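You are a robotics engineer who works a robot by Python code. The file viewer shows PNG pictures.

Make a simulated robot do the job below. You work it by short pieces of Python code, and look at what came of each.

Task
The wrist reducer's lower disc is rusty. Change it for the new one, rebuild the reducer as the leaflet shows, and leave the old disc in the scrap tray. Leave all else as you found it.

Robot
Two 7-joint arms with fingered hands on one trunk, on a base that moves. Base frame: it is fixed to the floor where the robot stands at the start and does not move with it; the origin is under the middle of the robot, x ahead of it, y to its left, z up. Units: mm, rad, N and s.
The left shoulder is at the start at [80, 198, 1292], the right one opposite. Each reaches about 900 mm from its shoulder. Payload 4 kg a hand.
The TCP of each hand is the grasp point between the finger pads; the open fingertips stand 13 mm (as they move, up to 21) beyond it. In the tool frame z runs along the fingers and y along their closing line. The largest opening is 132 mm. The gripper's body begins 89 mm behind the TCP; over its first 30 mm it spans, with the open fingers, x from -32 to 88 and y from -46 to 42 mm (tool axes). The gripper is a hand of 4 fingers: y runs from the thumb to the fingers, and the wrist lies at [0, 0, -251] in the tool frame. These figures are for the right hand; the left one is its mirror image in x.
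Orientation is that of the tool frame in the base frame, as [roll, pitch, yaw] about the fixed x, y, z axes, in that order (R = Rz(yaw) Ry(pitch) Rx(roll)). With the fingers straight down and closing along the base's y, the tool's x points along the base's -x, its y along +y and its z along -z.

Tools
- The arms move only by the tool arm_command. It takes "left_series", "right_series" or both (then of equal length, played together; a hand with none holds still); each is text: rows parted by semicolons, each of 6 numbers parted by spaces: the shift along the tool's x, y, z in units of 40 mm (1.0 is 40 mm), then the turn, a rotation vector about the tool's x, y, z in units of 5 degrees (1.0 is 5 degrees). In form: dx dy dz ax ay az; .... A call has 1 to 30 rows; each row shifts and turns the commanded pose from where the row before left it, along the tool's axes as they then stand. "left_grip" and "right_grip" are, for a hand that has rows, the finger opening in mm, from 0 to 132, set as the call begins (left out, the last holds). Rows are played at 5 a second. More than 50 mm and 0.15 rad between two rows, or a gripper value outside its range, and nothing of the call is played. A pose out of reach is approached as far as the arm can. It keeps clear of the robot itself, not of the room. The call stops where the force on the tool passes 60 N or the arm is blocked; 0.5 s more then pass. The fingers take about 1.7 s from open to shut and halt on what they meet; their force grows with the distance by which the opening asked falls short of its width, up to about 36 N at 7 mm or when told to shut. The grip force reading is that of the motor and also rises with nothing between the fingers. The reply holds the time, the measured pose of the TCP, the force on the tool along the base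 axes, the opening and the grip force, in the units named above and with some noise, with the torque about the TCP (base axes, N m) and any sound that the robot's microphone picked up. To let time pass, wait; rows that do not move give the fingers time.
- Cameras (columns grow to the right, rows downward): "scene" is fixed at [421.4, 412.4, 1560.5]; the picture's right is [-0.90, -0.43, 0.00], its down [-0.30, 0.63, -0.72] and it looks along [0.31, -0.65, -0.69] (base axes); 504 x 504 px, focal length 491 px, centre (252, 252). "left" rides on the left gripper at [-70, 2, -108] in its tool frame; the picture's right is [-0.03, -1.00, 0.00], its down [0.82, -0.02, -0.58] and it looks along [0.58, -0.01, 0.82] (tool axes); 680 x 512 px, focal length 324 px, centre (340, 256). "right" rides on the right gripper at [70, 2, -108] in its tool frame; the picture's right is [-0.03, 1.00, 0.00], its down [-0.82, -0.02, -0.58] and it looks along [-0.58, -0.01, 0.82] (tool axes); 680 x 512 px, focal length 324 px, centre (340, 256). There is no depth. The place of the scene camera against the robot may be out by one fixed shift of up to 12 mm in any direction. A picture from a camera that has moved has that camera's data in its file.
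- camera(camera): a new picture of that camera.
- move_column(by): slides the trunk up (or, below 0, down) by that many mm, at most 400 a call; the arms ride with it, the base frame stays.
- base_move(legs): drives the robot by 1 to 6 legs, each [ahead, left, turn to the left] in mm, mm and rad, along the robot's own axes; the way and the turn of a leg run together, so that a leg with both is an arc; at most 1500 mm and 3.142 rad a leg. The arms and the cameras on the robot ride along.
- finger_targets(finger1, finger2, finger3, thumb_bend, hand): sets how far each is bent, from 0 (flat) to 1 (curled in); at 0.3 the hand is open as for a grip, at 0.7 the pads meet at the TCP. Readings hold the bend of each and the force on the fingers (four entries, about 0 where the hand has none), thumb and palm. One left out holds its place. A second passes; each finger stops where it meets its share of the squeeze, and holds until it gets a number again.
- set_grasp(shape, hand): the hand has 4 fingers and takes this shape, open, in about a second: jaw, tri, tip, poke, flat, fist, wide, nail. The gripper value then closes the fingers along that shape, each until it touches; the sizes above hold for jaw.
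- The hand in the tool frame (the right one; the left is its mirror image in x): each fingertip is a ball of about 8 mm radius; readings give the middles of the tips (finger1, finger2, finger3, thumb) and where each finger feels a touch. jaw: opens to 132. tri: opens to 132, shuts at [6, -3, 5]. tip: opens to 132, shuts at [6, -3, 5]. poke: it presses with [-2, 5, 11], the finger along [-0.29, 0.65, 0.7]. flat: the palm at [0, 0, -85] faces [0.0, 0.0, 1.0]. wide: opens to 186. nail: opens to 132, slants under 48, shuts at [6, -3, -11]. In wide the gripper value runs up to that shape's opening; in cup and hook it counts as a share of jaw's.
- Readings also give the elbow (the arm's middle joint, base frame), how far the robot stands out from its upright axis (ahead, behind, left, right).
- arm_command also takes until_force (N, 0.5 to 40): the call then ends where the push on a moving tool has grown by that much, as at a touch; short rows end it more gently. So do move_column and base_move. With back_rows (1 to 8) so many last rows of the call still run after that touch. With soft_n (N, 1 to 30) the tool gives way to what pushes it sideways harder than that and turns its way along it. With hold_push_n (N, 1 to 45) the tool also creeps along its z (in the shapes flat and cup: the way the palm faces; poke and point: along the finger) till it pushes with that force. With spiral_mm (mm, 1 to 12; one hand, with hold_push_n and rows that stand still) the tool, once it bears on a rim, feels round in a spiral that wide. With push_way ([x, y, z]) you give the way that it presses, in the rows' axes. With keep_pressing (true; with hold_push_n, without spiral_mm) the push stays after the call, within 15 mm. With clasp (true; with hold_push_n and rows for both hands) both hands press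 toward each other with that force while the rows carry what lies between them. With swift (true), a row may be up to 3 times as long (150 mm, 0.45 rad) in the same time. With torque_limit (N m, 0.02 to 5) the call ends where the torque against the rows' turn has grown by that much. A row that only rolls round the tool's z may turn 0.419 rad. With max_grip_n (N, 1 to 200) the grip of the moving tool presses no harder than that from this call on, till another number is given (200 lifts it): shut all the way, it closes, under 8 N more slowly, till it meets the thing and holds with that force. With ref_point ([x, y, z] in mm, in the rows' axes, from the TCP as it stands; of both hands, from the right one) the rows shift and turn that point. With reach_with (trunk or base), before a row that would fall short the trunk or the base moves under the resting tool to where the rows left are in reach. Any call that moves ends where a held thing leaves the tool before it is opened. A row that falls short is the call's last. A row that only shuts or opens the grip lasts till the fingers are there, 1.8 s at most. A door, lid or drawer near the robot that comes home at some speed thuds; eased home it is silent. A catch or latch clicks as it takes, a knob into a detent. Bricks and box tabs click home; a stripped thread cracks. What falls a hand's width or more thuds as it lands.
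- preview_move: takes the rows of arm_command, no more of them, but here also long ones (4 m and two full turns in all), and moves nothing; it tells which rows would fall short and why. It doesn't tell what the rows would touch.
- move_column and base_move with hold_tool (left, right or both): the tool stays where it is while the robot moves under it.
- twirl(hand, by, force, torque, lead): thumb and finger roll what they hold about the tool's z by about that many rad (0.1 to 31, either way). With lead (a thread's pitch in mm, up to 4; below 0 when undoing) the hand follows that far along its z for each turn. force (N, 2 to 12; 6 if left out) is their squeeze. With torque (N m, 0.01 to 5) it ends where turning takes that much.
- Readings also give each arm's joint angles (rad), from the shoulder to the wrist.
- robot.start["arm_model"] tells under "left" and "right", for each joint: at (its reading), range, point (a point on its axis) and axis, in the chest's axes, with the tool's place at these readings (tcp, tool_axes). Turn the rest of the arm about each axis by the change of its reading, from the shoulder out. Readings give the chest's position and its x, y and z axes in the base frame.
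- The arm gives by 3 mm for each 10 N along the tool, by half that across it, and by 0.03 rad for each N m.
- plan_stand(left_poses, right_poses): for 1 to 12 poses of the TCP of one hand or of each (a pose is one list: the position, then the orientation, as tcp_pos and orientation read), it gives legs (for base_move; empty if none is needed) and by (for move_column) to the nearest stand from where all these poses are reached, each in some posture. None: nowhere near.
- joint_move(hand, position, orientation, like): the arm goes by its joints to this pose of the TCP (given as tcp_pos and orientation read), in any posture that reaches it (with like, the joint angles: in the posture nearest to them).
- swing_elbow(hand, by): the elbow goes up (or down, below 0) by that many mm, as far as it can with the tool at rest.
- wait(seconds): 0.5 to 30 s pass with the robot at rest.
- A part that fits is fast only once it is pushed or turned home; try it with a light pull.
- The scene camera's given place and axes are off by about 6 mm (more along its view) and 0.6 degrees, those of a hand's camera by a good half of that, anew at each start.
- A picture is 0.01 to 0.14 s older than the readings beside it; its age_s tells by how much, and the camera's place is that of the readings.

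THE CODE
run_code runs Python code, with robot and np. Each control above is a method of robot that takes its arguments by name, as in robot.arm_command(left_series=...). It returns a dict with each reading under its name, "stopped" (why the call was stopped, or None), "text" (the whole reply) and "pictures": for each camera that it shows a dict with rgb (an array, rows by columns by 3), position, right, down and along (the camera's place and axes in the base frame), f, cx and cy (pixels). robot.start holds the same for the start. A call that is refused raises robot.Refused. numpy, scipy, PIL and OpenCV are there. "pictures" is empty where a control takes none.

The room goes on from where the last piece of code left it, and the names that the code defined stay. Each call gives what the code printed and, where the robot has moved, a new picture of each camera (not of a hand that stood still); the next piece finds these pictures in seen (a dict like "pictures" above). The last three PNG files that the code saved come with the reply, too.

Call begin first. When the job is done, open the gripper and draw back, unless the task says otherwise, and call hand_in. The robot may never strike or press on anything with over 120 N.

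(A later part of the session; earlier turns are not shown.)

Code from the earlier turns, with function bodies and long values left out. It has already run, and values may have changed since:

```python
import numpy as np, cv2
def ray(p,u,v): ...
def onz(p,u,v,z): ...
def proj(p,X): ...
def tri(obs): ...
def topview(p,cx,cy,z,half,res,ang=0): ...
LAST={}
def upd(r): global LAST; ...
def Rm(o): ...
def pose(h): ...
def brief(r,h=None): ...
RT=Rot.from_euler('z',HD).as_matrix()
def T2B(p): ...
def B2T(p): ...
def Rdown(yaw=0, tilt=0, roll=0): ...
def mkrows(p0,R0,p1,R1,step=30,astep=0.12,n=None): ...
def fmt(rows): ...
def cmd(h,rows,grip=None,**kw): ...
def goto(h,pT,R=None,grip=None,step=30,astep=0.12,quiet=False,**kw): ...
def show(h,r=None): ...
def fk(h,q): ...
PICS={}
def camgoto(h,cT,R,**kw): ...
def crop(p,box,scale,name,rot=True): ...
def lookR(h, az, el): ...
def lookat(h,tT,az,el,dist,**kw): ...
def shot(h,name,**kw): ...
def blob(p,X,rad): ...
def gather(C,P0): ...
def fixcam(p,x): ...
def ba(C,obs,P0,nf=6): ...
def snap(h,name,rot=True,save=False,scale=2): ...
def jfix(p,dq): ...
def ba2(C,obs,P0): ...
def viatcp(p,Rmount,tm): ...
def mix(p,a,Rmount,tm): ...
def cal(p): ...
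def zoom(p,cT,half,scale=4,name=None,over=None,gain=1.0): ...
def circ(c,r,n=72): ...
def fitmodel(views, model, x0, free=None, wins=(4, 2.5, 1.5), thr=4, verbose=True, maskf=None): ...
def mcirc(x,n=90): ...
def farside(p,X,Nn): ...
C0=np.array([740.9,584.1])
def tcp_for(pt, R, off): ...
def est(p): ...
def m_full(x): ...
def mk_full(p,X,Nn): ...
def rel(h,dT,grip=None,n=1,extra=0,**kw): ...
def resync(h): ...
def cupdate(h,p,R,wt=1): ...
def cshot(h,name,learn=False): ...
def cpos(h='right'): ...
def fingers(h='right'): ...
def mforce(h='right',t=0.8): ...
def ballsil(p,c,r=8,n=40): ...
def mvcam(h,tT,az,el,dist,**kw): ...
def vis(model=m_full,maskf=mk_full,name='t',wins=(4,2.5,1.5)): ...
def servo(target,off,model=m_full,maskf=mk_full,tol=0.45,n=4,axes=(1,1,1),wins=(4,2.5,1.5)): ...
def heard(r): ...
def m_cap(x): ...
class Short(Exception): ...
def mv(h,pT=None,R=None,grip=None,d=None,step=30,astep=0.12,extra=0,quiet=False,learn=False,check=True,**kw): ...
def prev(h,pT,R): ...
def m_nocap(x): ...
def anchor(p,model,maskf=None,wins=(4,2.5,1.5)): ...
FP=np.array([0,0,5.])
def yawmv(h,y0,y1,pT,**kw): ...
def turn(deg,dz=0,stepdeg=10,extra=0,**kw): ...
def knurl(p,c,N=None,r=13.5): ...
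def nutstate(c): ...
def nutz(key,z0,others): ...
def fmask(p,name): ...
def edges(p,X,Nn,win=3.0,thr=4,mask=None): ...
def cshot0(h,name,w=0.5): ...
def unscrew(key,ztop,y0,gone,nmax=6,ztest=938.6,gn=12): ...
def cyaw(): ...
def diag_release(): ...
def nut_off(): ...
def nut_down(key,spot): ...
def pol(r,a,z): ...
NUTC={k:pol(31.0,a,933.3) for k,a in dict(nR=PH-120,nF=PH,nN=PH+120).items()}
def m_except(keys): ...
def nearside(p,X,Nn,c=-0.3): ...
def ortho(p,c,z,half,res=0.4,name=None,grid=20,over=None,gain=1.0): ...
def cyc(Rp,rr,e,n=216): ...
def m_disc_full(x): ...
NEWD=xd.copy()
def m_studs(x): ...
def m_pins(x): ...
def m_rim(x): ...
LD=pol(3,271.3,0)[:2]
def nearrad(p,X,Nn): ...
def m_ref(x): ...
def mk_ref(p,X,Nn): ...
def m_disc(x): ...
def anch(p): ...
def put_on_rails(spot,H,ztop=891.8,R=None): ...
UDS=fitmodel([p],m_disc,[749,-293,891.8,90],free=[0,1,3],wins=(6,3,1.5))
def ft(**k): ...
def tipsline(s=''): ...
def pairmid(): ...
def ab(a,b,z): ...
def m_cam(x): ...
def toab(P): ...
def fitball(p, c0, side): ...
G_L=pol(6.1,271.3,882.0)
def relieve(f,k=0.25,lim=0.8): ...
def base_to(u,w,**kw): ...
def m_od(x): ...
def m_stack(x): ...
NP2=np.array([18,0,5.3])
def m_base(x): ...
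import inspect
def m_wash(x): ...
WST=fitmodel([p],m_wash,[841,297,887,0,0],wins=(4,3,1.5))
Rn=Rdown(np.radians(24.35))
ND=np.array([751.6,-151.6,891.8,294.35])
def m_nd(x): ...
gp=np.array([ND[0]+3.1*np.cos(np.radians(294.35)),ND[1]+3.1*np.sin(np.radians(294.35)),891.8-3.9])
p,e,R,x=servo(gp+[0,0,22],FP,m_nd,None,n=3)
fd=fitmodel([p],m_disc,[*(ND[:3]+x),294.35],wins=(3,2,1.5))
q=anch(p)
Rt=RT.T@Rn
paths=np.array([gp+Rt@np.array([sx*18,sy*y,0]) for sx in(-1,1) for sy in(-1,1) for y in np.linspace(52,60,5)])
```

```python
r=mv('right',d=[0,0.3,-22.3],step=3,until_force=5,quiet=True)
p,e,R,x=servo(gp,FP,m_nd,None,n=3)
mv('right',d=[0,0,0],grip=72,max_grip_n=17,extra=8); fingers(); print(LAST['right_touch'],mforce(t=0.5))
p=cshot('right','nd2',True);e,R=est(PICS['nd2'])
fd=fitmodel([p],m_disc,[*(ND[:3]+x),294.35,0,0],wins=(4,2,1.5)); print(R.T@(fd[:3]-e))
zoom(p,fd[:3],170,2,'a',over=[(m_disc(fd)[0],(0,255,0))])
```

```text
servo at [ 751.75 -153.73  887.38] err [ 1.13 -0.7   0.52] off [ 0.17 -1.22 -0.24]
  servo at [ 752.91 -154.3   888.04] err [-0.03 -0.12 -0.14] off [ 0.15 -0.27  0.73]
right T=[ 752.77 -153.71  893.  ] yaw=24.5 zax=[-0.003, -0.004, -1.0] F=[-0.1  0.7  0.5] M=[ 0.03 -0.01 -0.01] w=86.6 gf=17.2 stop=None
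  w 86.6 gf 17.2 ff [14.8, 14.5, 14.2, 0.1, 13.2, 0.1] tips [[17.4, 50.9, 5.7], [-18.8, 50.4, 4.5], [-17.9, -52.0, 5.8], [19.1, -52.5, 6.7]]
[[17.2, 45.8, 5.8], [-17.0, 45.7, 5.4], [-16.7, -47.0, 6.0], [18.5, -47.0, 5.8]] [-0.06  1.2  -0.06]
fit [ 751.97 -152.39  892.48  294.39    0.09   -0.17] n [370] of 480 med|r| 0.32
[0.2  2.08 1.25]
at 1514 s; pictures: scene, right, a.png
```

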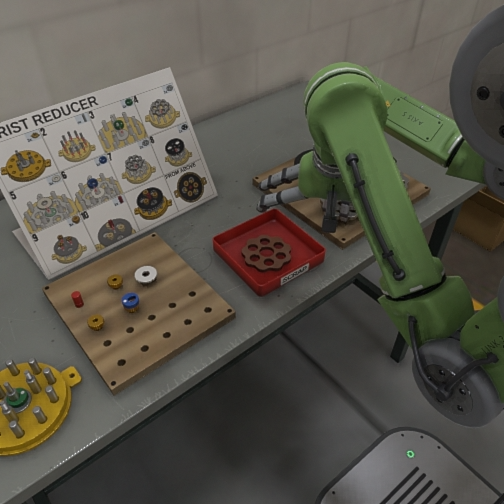

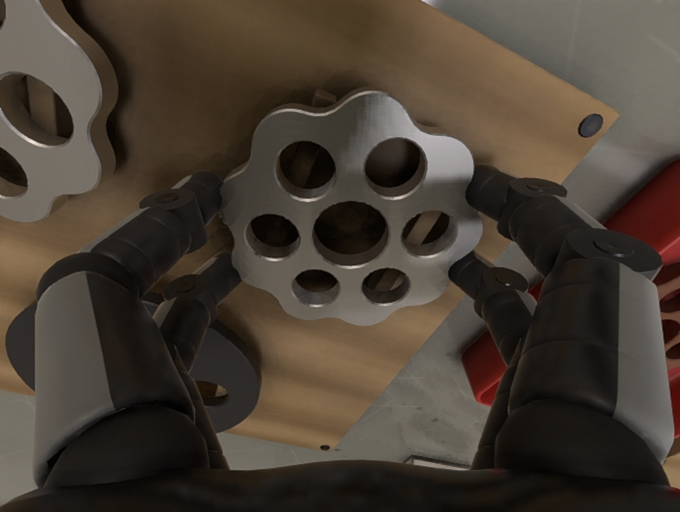

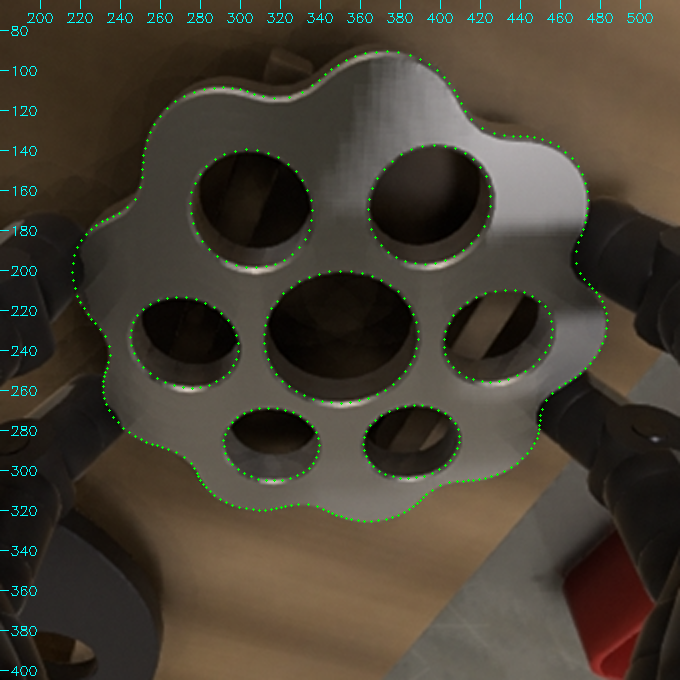

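```python
def inhand(name,model,H,ph,free=None):
    p=cshot('right',name,True);e,R=est(PICS[name])
    yaw=np.degrees(np.arctan2(R[1,1],R[0,1]))-90
    f=fitmodel([p],model,[*(e+R@H),yaw+ph,0,0],wins=(4,2,1.5),free=free)
    Hn=R.T@(f[:3]-e);print('H',Hn,'rel phase',f[3]-yaw,'yaw',yaw)
    return p,f,Hn,f[3]-yaw
mv('right',d=[0,0,12],step=3,quiet=True); print(mforce(t=0.5)); fingers()
p,f,HD_,PH=inhand('nd3',m_disc,np.array([0.2,2.08,1.25]),270)
mv('right',[760,-152,990],Rdown(np.radians(1.3)),step=12,astep=0.06)
base_to(245,693)
print(cpos()); fingers()
p,f,HD_,PH=inhand('nd4',m_disc,HD_,PH)
```

```text
[-0.12 -0.14 -3.91]
  w 86.6 gf 17.4 ff [14.4, 14.1, 14.5, 0.0, 13.4, 0.0] tips [[17.4, 50.9, 5.7], [-18.8, 50.4, 4.5], [-17.9, -52.0, 5.8], [19.1, -52.5, 6.7]]
fit [ 751.73 -153.84  903.19  294.48    0.44   -0.61] n [357] of 480 med|r| 0.36
H [0.03 1.98 1.9 ] rel phase 270.02949660655537 yaw 24.455094677108775
right T=[ 758.93 -152.46  991.3 ] yaw=1.3 zax=[0.004, 0.002, -1.0] F=[-0.  -0.7 -3.5] M=[-0.   -0.02 -0.01] w=86.5 gf=17.0 stop=None
base None [] [ 247.55  699.69 1422.1 ] [519.3, 529.7, -0.446]
[757.37 568.92 990.77]
  w 86.5 gf 17.0 ff [14.4, 14.5, 14.8, 0.0, 13.9, 0.0] tips [[17.4, 50.9, 5.7], [-18.8, 50.4, 4.5], [-17.9, -52.0, 5.8], [17.4, -51.5, 6.0]]
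fit [757.77 571.01 988.47 271.04  -0.06  -0.78] n [320] of 480 med|r| 0.32
H [-0.44  2.07  2.3 ] rel phase 269.72393101151977 yaw 1.3125275525239033
at 1527 s; pictures: scene, right, left
```

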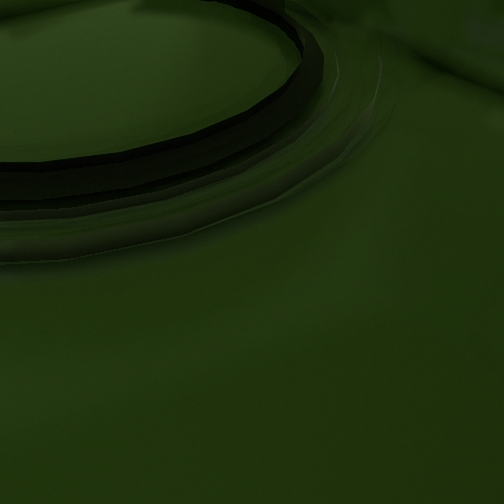

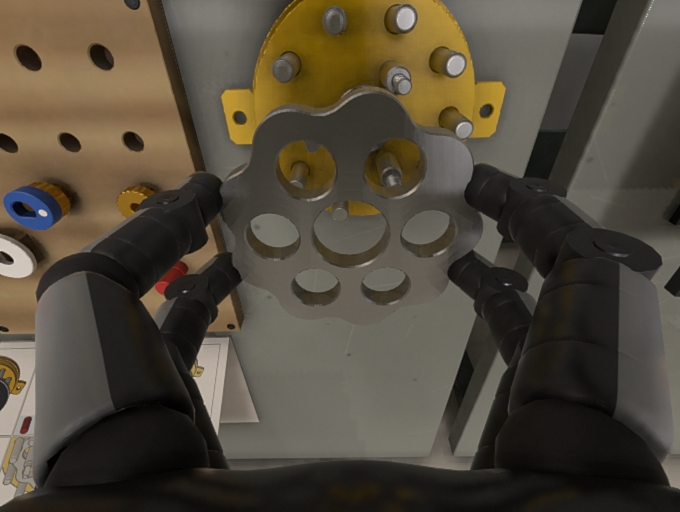

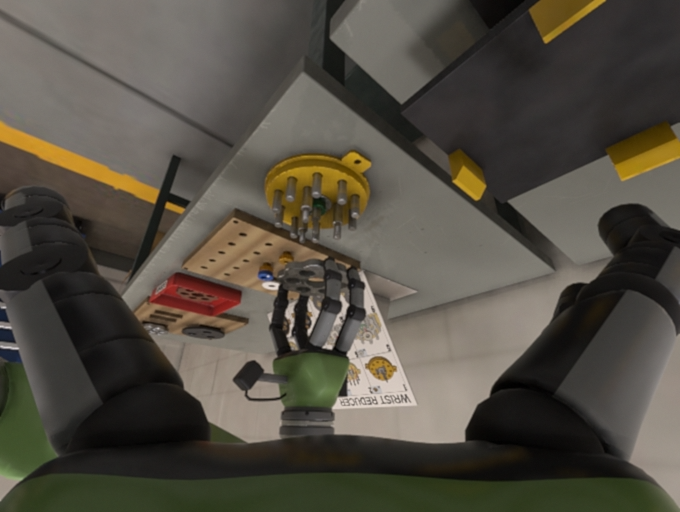

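```python
mv('right',[797,582,975],step=12)
p=cshot('right','gc1',True)
zoom(p,[*C0[:2],886],110,4,'a',over=[(m_ref([0,0,0])[0],(255,0,0)),(mcirc([*LD[:2],885.7,15])[0],(0,255,255))])
```

```text
right T=[798.71 581.93 975.  ] yaw=1.3 zax=[0.003, -0.001, -1.0] F=[-0.1 -0.4 -4.1] M=[-0.06 -0.02  0.01] w=86.9 gf=17.6 stop=None
at 1528 s; pictures: scene, right, a.png
```

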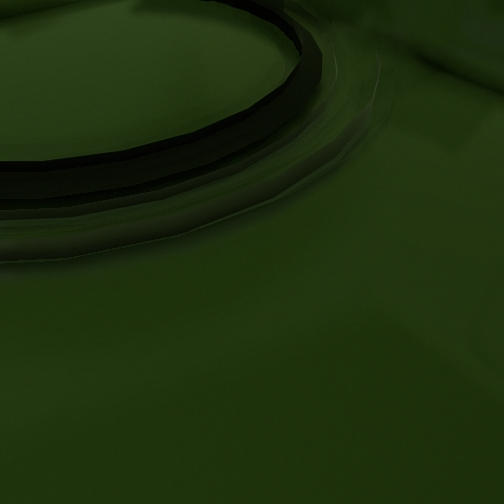

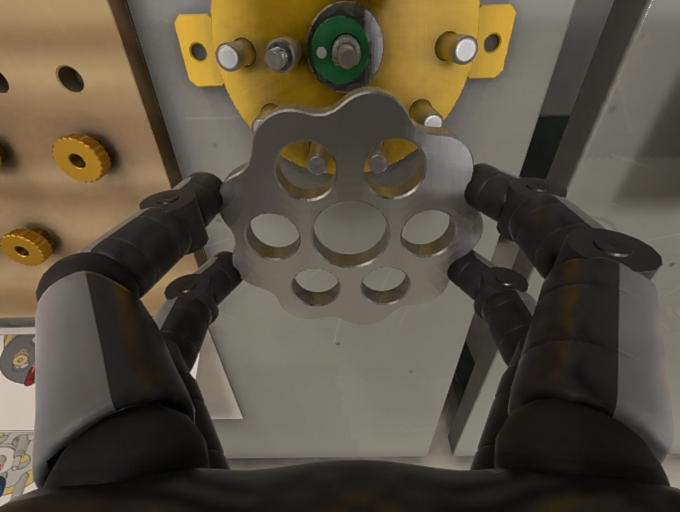

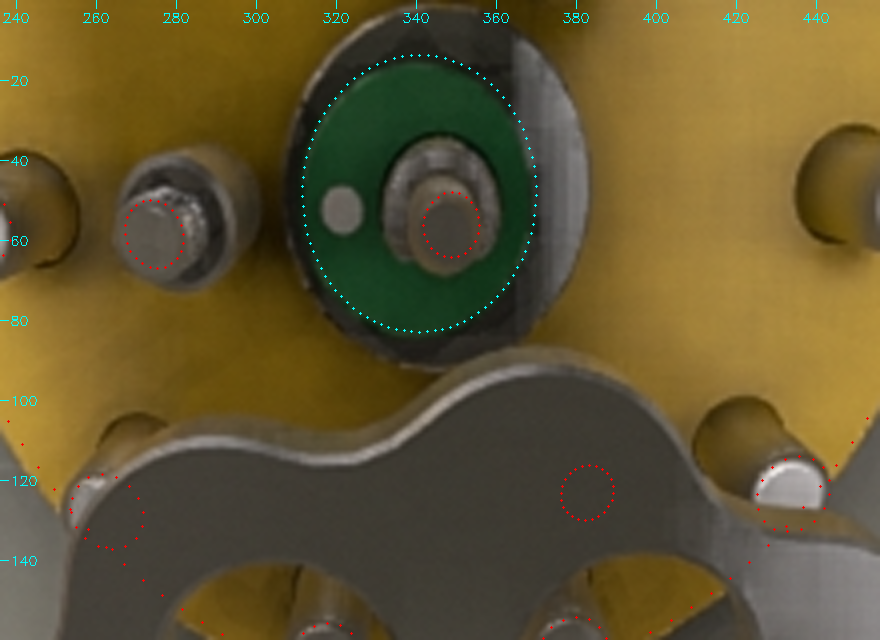

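```python
DPH=PH; PH=float(np.degrees(np.arctan2(*(NUTC['nF'][:2]-C0[:2])[::-1]))); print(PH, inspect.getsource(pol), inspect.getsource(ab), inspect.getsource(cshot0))
def discmask(p,fdisc,grow=3):
    X=m_disc(fdisc)[0]; n0=len(X)-48-216
    m=np.zeros((512,680),np.uint8)
    for dz in(0,-5,-10):
        mm=np.zeros_like(m)
        cv2.fillPoly(mm,[proj(p,X[:n0]+[0,0,dz]).astype(np.int32)],1)
        cv2.fillPoly(mm,[proj(p,X[n0:n0+48]+[0,0,dz]).astype(np.int32)],0)
        for k in range(6): cv2.fillPoly(mm,[proj(p,X[n0+48+36*k:n0+84+36*k]+[0,0,dz]).astype(np.int32)],0)
        m|=mm
    return cv2.dilate(m,np.ones((2*grow+1,2*grow+1),np.uint8))
def disc_view(name,H,ph,model=m_ref,maskf=mk_ref,show_=True,wins=(4,2.5,1.5)):
    p,f,Hn,phn=inhand(name,m_disc,H,ph)
    q=dict(p);q['fm']=(p['fm']>0).astype(np.uint8)|discmask(p,f) if 'fm' in p else discmask(p,f)
    x=fitmodel([q],model,[0,0,0],maskf=maskf,wins=wins)
    print('disc true',f[:3]-x,f[3:])
    if show_: zoom(p,f[:3]+[-15,0,0],200,2,'a',over=[(m_disc(f)[0],(0,255,0)),(model(x)[0],(255,0,0))])
    return p,f,x,Hn,phn
p,f,x,HD_,DPH=disc_view('gc2',HD_,DPH)
g=fitmodel([p],m_cam,[*(LD[:2]+x[:2]),885.7+x[2],271.3],free=[0,1,3]); print(g[:3]-x-[*C0[:2],0],g[3])
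```

```text
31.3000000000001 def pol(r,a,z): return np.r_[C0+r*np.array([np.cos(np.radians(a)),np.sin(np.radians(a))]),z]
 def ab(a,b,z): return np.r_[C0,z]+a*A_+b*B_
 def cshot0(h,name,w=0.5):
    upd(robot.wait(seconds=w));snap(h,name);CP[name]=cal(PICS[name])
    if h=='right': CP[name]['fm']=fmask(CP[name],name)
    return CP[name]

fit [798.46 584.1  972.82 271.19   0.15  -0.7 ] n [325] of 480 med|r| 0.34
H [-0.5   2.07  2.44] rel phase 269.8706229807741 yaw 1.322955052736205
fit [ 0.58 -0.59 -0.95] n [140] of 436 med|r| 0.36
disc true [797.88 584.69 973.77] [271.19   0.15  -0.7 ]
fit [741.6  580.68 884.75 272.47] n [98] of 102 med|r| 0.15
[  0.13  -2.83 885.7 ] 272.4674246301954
at 1529 s; pictures: scene, a.png
```

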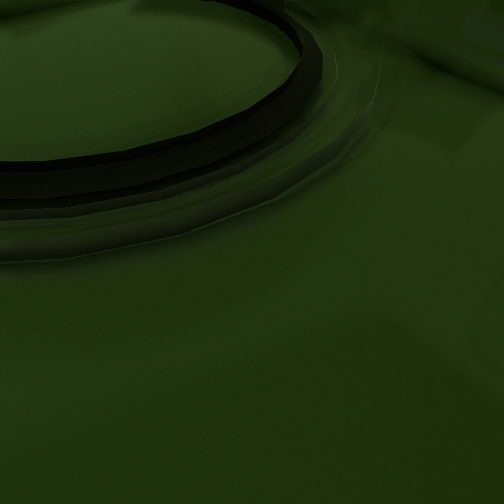

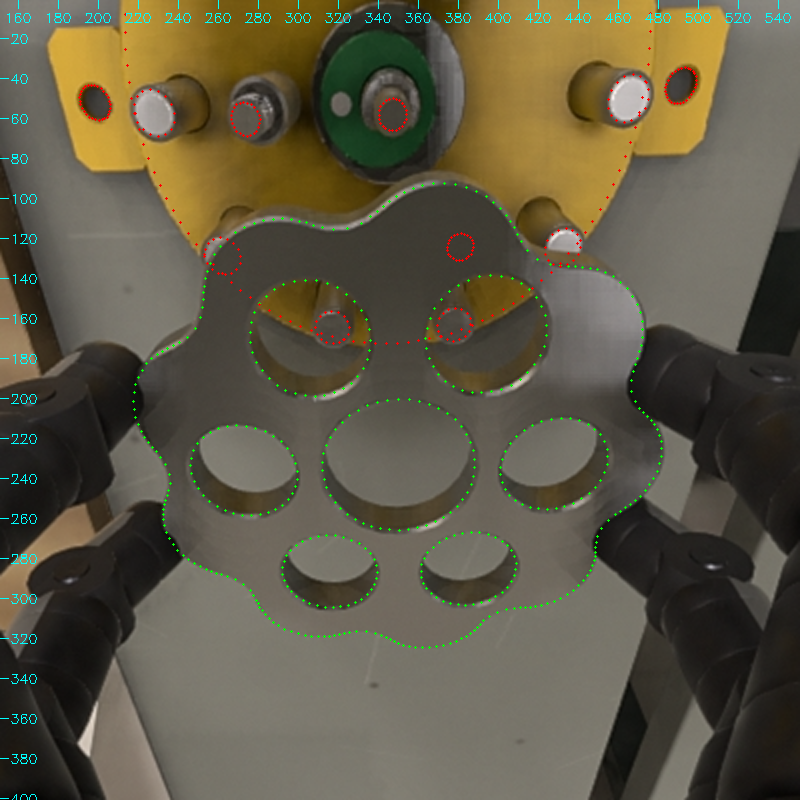

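```python
R13=Rdown(np.radians(1.3))
LDc=np.array([C0[0]+0.1,C0[1]-2.95])
mv('right',tcp_for([*LDc,942],R13,HD_),R13,step=10)
for i in range(3):
    p,f,x,HD_,DPH=disc_view('li1',HD_,DPH)
    err=np.array([*LDc,942])-(f[:3]-x);print('err',err)
    if np.abs(err[:2]).max()<0.35: break
    mv('right',d=[err[0],err[1],0],quiet=True)
```

```text
right T=[740.28 579.73 946.  ] yaw=1.3 zax=[0.004, 0.002, -1.0] F=[-1.2 -0.8 -3.7] M=[-0.01  0.03  0.01] w=86.9 gf=17.0 stop=None
fit [740.73 581.63 943.34 271.14   0.09  -0.77] n [329] of 480 med|r| 0.37
H [-0.58  2.06  2.62] rel phase 269.8226452633853 yaw 1.3218946011263313
fit [-0.09 -0.93  0.28] n [139] of 436 med|r| 0.50
disc true [740.82 582.57 943.06] [271.14   0.09  -0.77]
err [ 0.18 -1.42 -1.06]
fit [740.73 580.67 942.28 271.09   0.06  -0.76] n [333] of 480 med|r| 0.35
H [-0.57  2.07  2.62] rel phase 269.8132210812193 yaw 1.272157204366735
fit [ 0.08 -0.52  0.56] n [148] of 436 med|r| 0.44
disc true [740.66 581.2  941.72] [271.09   0.06  -0.76]
err [ 0.34 -0.05  0.28]
at 1532 s; pictures: scene, right, a.png
```

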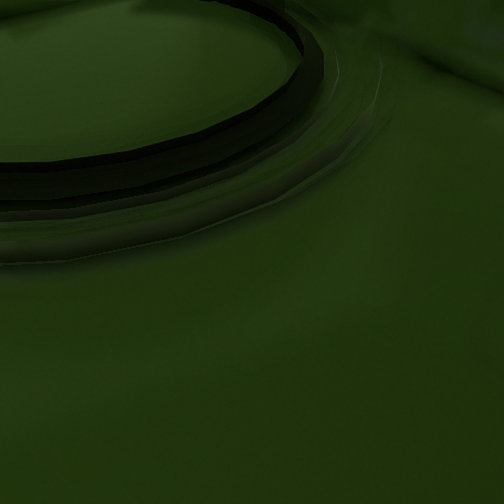

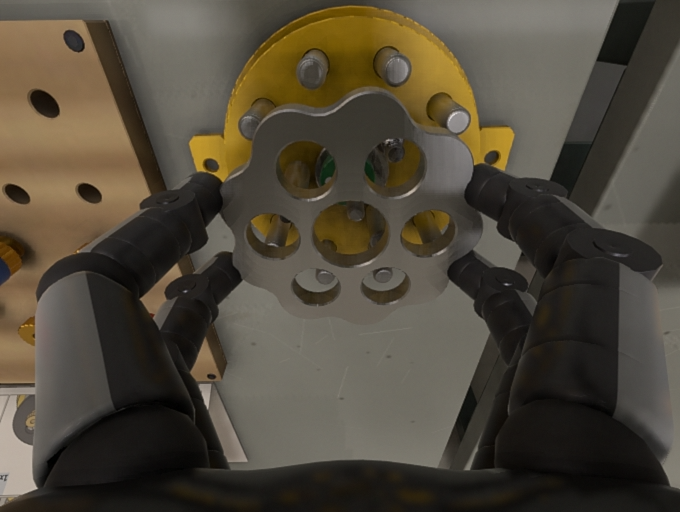

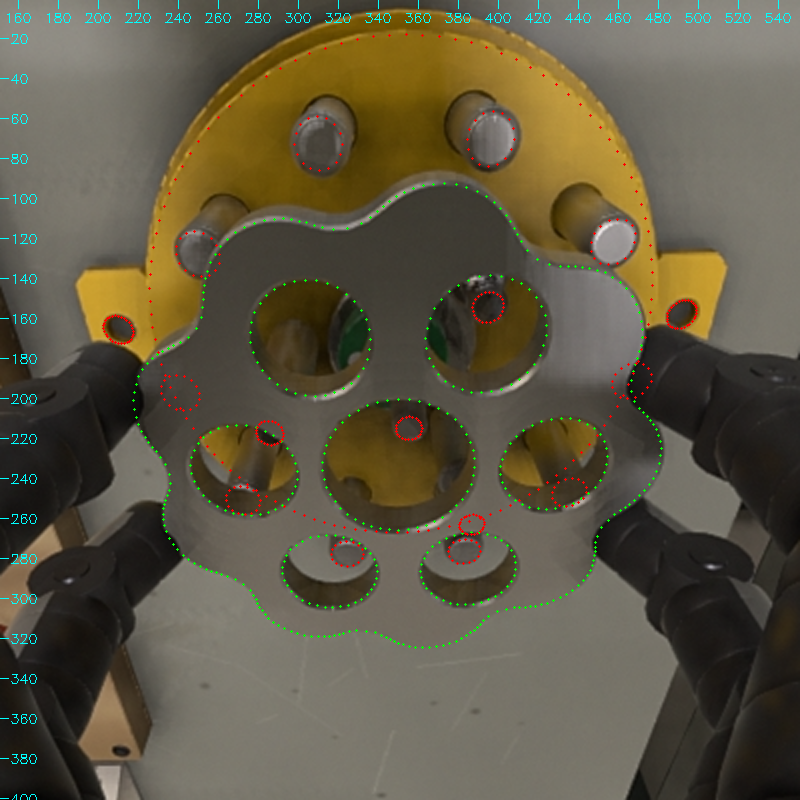

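```python
mv('right',R=Rdown(np.radians(1.5)),d=[0.3,0,-5],step=3,quiet=True)
r=mv('right',d=[0,0,-17],step=3,until_force=3,quiet=True)
for i in range(3):
    p,f,x,HD_,DPH=disc_view('li2',HD_,DPH)
    err=np.array([*LDc,920])-(f[:3]-x);print('err',err)
    if np.abs(err[:2]).max()<0.35: break
    mv('right',d=[err[0]*.8,err[1]*.8,0],quiet=True)
print(mforce(t=0.5))
```

```text
fit [740.15 579.68 919.81 271.12   0.19  -0.8 ] n [299] of 480 med|r| 0.33
H [-0.5   2.1   2.63] rel phase 269.8500386225182 yaw 1.2701475769162442
fit [ 0.06 -0.65 -0.17] n [76] of 436 med|r| 0.39
disc true [740.09 580.33 919.98] [271.12   0.19  -0.8 ]
err [0.91 0.82 0.02]
fit [740.95 579.75 920.79 271.07   0.17  -0.79] n [309] of 480 med|r| 0.36
H [-0.55  2.06  2.68] rel phase 269.76525936145845 yaw 1.3065908612487789
fit [ 0.46 -1.23  0.79] n [75] of 436 med|r| 0.38
disc true [740.49 580.97 920.  ] [271.07   0.17  -0.79]
err [0.51 0.18 0.  ]
fit [741.27 580.49 920.73 271.2    0.14  -0.76] n [301] of 480 med|r| 0.31
H [-0.36  2.12  2.47] rel phase 269.8590821510284 yaw 1.3385794652080563
fit [-0.12 -0.43  0.59] n [88] of 436 med|r| 0.41
disc true [741.38 580.92 920.14] [271.2    0.14  -0.76]
err [-0.38  0.23 -0.14]
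[ 0.13 -0.   -3.38]
at 1538 s; pictures: scene, right, a.png
```

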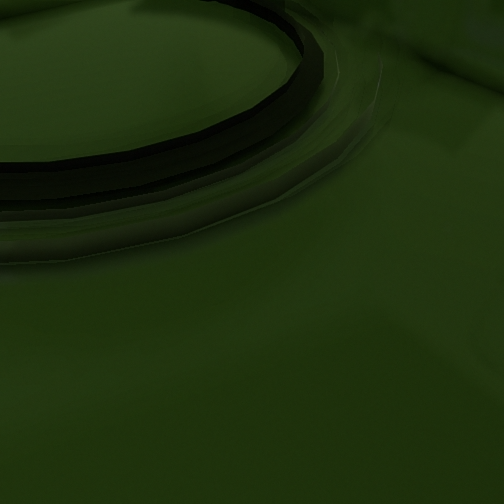

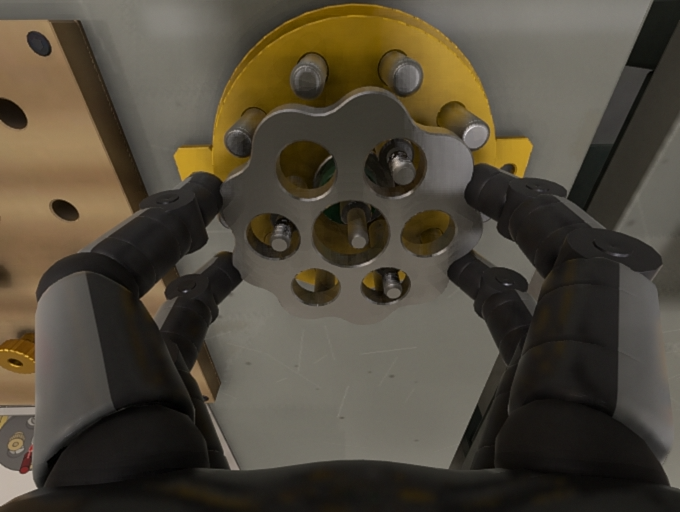

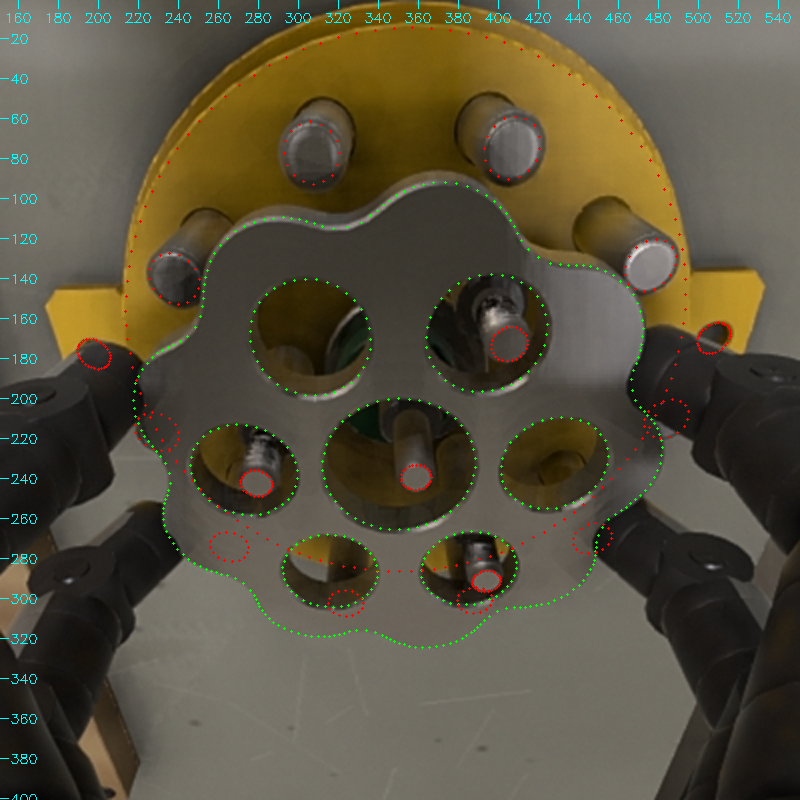

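```python
r=mv('right',d=[0,0,-17],step=1.2,until_force=4)
print(mforce(t=0.5)); fingers()
p,f,x,HD_,DPH=disc_view('li3',HD_,DPH)
```

```text
right T=[742.59 579.28 905.6 ] yaw=1.3 zax=[0.003, 0.002, -1.0] F=[-0.8  0.4 -3.4] M=[-0.02  0.02 -0.01] w=86.9 gf=17.1 stop=None
[ 0.18  0.28 -3.56]
  w 86.9 gf 17.1 ff [14.6, 14.8, 15.6, 0.0, 13.7, 0.0] tips [[17.4, 50.9, 5.7], [-18.8, 50.4, 4.5], [-17.9, -52.0, 5.8], [17.4, -51.5, 6.0]]
fit [741.49 581.22 904.28 271.12   0.18  -0.41] n [326] of 480 med|r| 0.32
H [0.18 2.06 1.6 ] rel phase 269.8619695569177 yaw 1.259444323710298
fit [ 0.65 -0.46 -0.07] n [97] of 436 med|r| 0.42
disc true [740.84 581.68 904.35] [271.12   0.18  -0.41]
at 1542 s; pictures: scene, right, a.png
```

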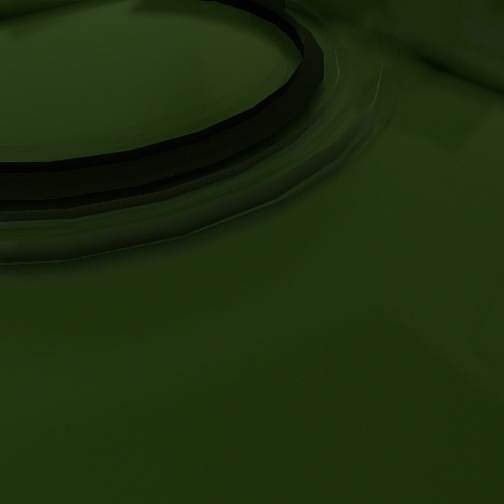

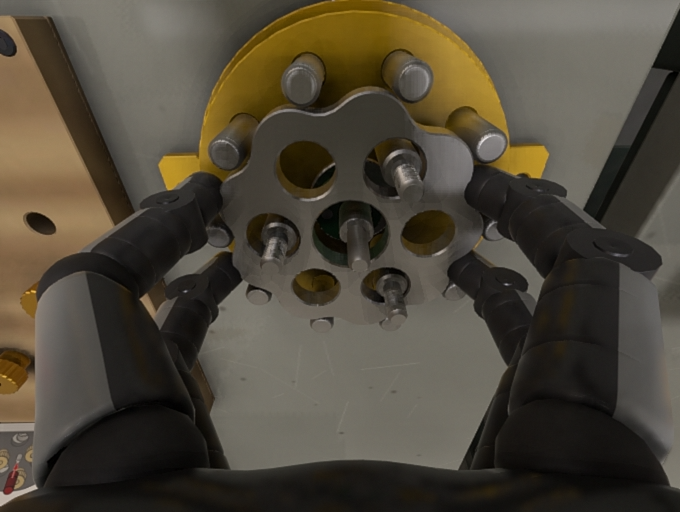

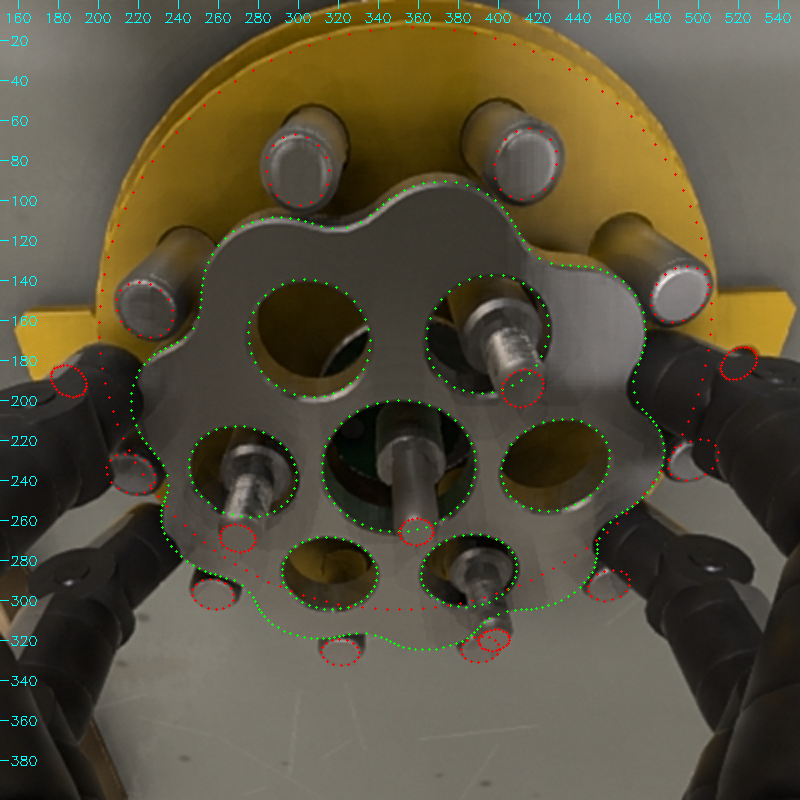

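```python
r=mv('right',d=[0,-0.3,-21],step=1.0,until_force=4)
print(mforce(t=0.5)); fingers()
p,f,x,HD_,DPH=disc_view('li4',HD_,DPH)
```

```text
STOP: stopped in row 22 (right hand): the force on the tool changed by as much as was asked; the commanded pose now 
right T=[741.28 578.55 887.9 ] yaw=1.3 zax=[0.003, 0.002, -1.0] F=[ 1.4 -1.  -3.1] M=[-0.02  0.01  0.01] w=86.9 gf=17.1 stop=None
[ 0.72 -0.26 -2.86]
  w 86.9 gf 16.8 ff [14.4, 14.7, 15.5, 0.1, 13.8, 0.0] tips [[17.4, 50.9, 5.7], [-18.8, 50.4, 4.5], [-17.9, -52.0, 5.8], [17.4, -51.5, 6.0]]
fit [741.07 580.81 885.62 271.38   0.58  -0.73] n [281] of 480 med|r| 0.42
H [-0.28  1.95  2.29] rel phase 270.1282977725949 yaw 1.254109431174598
fit [ 0.72 -0.6   0.55] n [129] of 436 med|r| 0.37
disc true [740.35 581.41 885.07] [271.38   0.58  -0.73]
at 1549 s; pictures: scene, right, a.png
```

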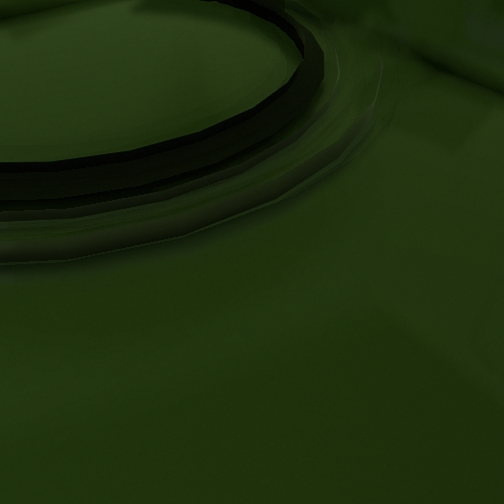

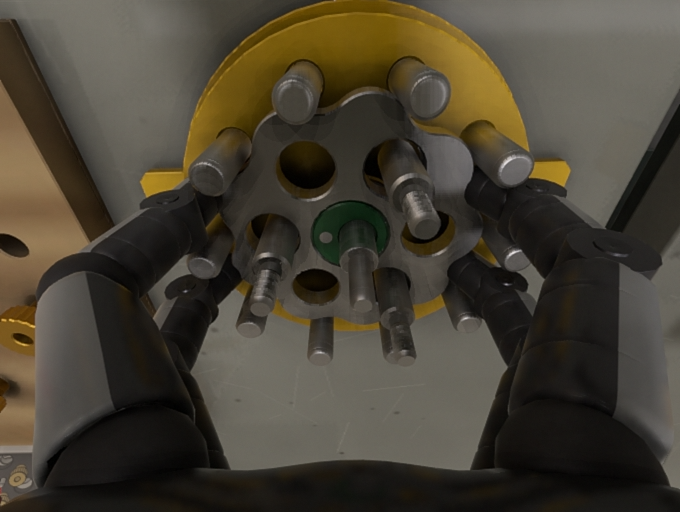

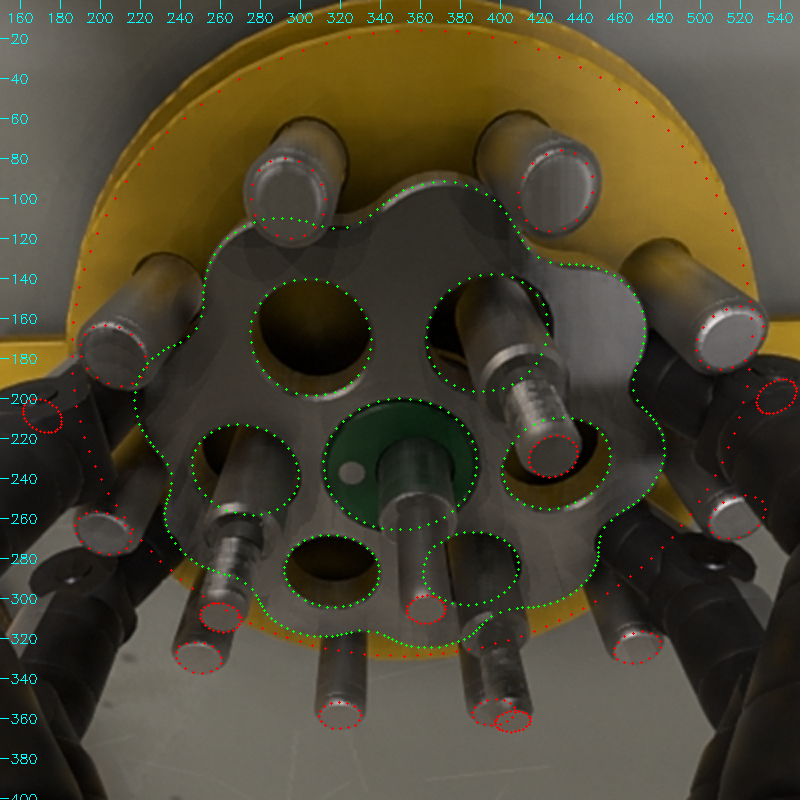

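```python
for i in range(3):
    mv('right',d=[0,0,-0.5],quiet=True);F=mforce(t=0.5);print(F)
    if F[2]>-0.8: break
mv('right',d=[0,0,0],grip=99,extra=3,quiet=True); fingers(); print(mforce(t=0.5))
r=mv('right',d=[0,0,36],step=2.5,until_force=4)
p,e,R,x=vis(m_ref,mk_ref,'li5'); print(x)
f=fitmodel([p],m_disc,[*(np.r_[LDc,885.7]+x),271.3,0,0]); print(f[:3]-x,f[3:])
g=fitmodel([p],m_cam,[*(LD[:2]+x[:2]),885.7+x[2],271.3],free=[0,1,3]); print(g[:3]-x-[*C0[:2],0],g[3])
zoom(p,f[:3],170,2,'a',over=[(m_disc(f)[0],(0,255,0)),(m_ref(x)[0],(255,0,0))])
```

```text
[ 0.9  -0.17 -1.86]
[ 0.45  0.15 -1.49]
[ 0.51 -0.18 -0.91]
  w 93.6 gf 2.0 ff [9.7, 8.9, 10.4, 0.0, 8.1, 0.0] tips [[17.4, 50.9, 5.7], [-18.2, 51.0, 6.1], [-17.9, -53.6, 6.7], [18.7, -51.4, 5.4]]
[-0.16  0.02  1.18]
right T=[740.47 580.27 922.7 ] yaw=1.3 zax=[0.004, 0.002, -1.0] F=[ 0.1 -0.3 -0.4] M=[-0.   -0.02 -0.01] w=98.2 gf=0.0 stop=None
[-0.07 -0.12  0.7 ]
fit [740.11 581.54 886.45 271.06  -0.1   -0.36] n [369] of 480 med|r| 0.35
[740.18 581.67 885.75] [271.06  -0.1   -0.36]
fit [739.63 581.18 886.4  276.74] n [71] of 102 med|r| 0.15
[ -1.2  -2.8 885.7] 276.7387971689829
at 1558 s; pictures: scene, right, a.png
```

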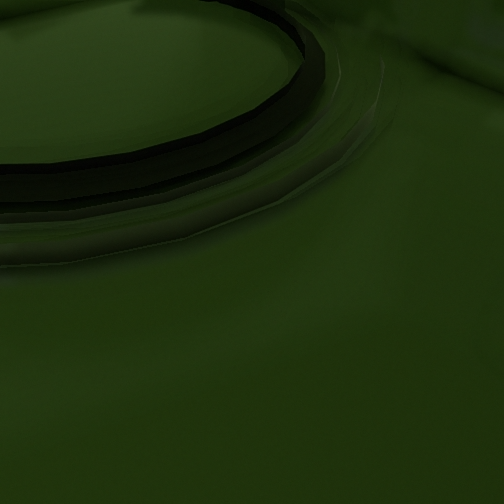

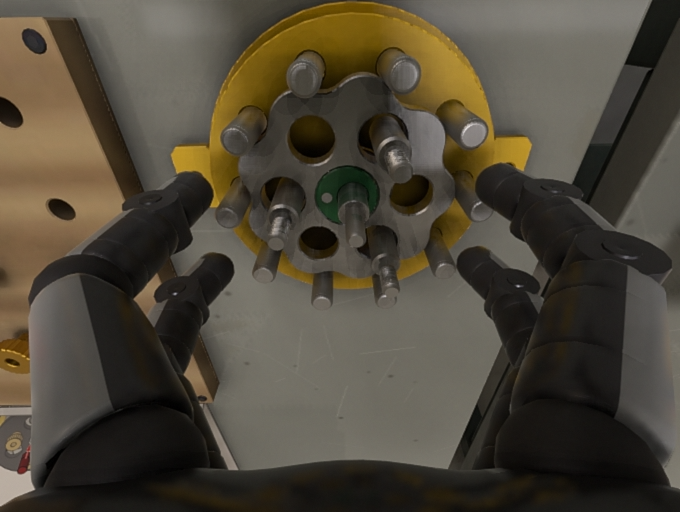

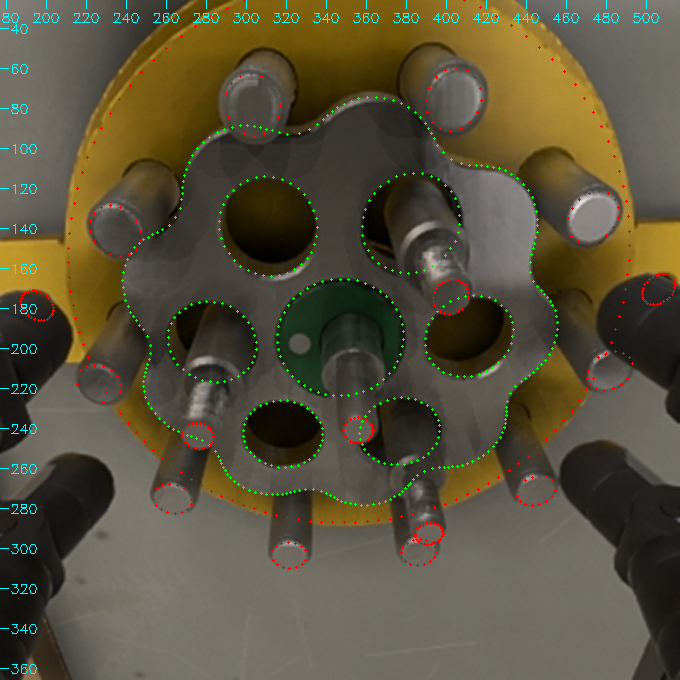

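```python
mv('right',d=[0,0,30],step=10,quiet=True)
Rv=Rdown(np.radians(1.3),np.radians(-18))
print(RT.T@Rv)
Rv2=Rdown(np.radians(1.3),np.radians(18)); print(RT.T@Rv2)
```

```text
[[-0.95 -0.02 -0.31]
 [-0.02  1.   -0.01]
 [ 0.31  0.   -0.95]]
[[-0.95 -0.02  0.31]
 [-0.02  1.    0.01]
 [-0.31  0.   -0.95]]
at 1559 s; pictures: scene, right
```

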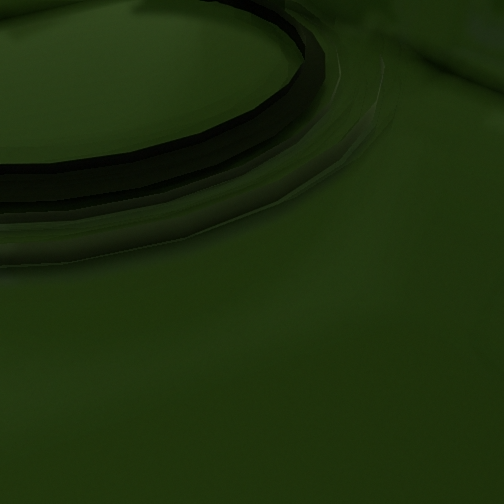

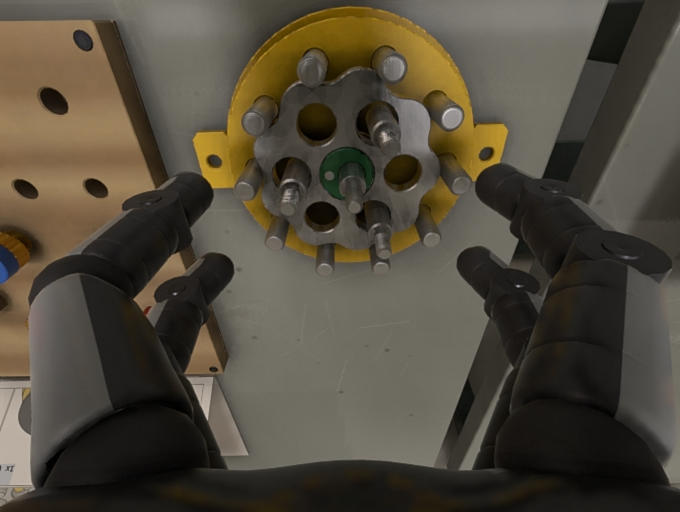

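```python
mv('right',[782,584,945],Rdown(np.radians(1.3),np.radians(-20)),step=10,astep=0.08)
p,e,R,x=vis(m_ref,mk_ref,'top1'); print(x,p['position'])
q=anch(p)
f=fitmodel([q],m_disc,[*LDc,885.7,271.3,0,0])
g=fitmodel([q],m_cam,[*LDc,885.7,271.3],free=[0,1,3]); print(g[:2]-C0[:2],g[3])
ortho(q,C0,900.5,20,0.05,'a',grid=5,over=[(mcirc([*C0,900.5,6.9],60)[0],(255,0,0))],gain=1.5)
```

```text
right T=[782.3  582.27 943.1 ] yaw=1.3 zax=[-0.344, -0.012, -0.939] F=[-0.4 -0.3  0.8] M=[-0.02 -0.04 -0.03] w=98.2 gf=0.0 stop=None
[-0.57  0.09 -1.21] [ 755.62  583.13 1067.58]
fit [740.87 581.53 886.23 270.92   0.33  -0.29] n [410] of 480 med|r| 0.45
fit [741.17 581.22 885.7  269.66] n [83] of 102 med|r| 0.19
[ 0.27 -2.88] 269.66145931970823
at 1561 s; pictures: scene, right, a.png
```

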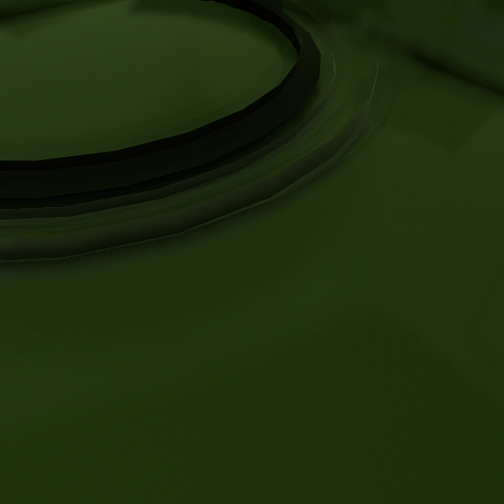

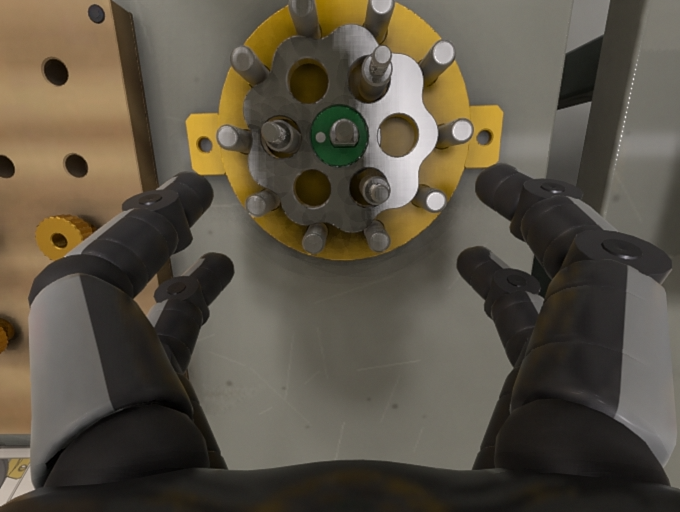

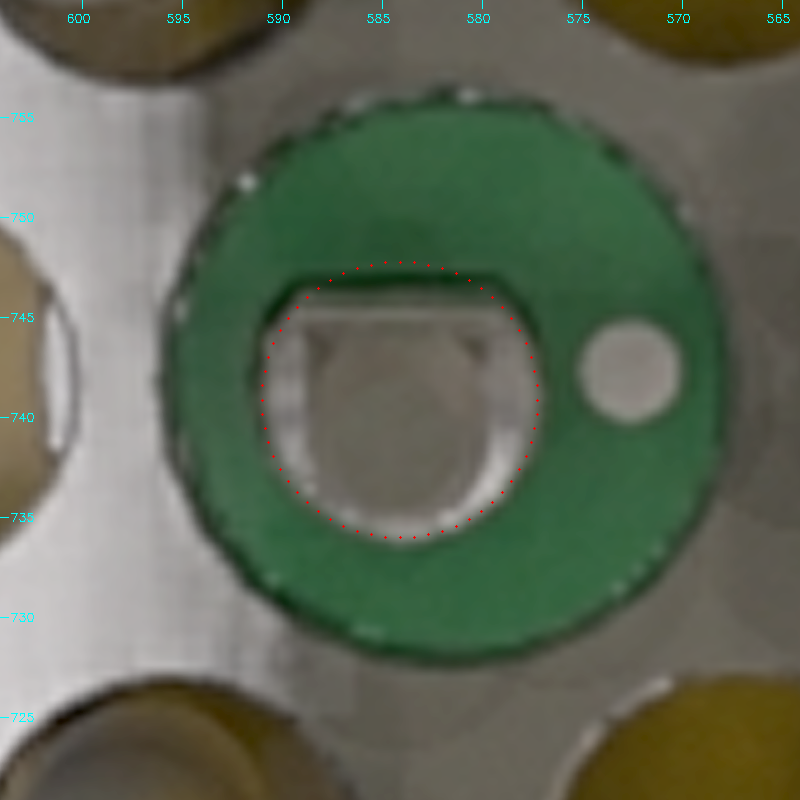

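```python
mv('right',[790,560,975],Rdown(np.radians(1.3)),step=12,astep=0.08,quiet=True)
RW=Rdown(np.radians(-88.7))
WP=np.array([841.3,296.2-1.2,884.4])
t=tcp_for(WP+[0,0,85],RW,NP2)
yawmv('right',1.3,-88.7,t,step=20,astep=0.1)
mv('right',tcp_for(WP+[0,0,24],RW,NP2),RW,grip=52,step=10)
def m_ws(x):
    X,N=m_wash([841.3,296.2,886.7]);return X+x[:3],N
p,e,R,x=servo(WP+[0,0,24],NP2,m_ws,None,n=3); fingers()
zoom(p,WST[:3],130,3,'a',over=[(m_ws(x)[0],(0,255,0))])
```

```text
right T=[844.23 276.53 914.5 ] yaw=-88.4 zax=[-0.003, -0.0, -1.0] F=[-0.1  0.3  0. ] M=[ 0.04  0.04 -0.01] w=51.3 gf=0.1 stop=None
  servo at [844.17 293.73 909.13] err [-2.87  1.27 -0.73] off [-0.06  0.65 -0.01]
  servo at [840.84 294.83 907.97] err [0.46 0.17 0.43] off [-1.12  0.3  -0.56]
  servo at [841.8  295.48 907.86] err [-0.5  -0.48  0.54] off [-0.89  0.14  0.78]
  w 51.3 gf 0.0 ff [0.0, 0.0, 0.0, 0.0, 0.0, 0.0] tips [[17.9, 35.0, 5.3], [-18.0, 33.8, 5.2], [-18.1, -34.3, 4.5], [17.9, -33.7, 5.2]]
at 1572 s; pictures: scene, right, a.png
```

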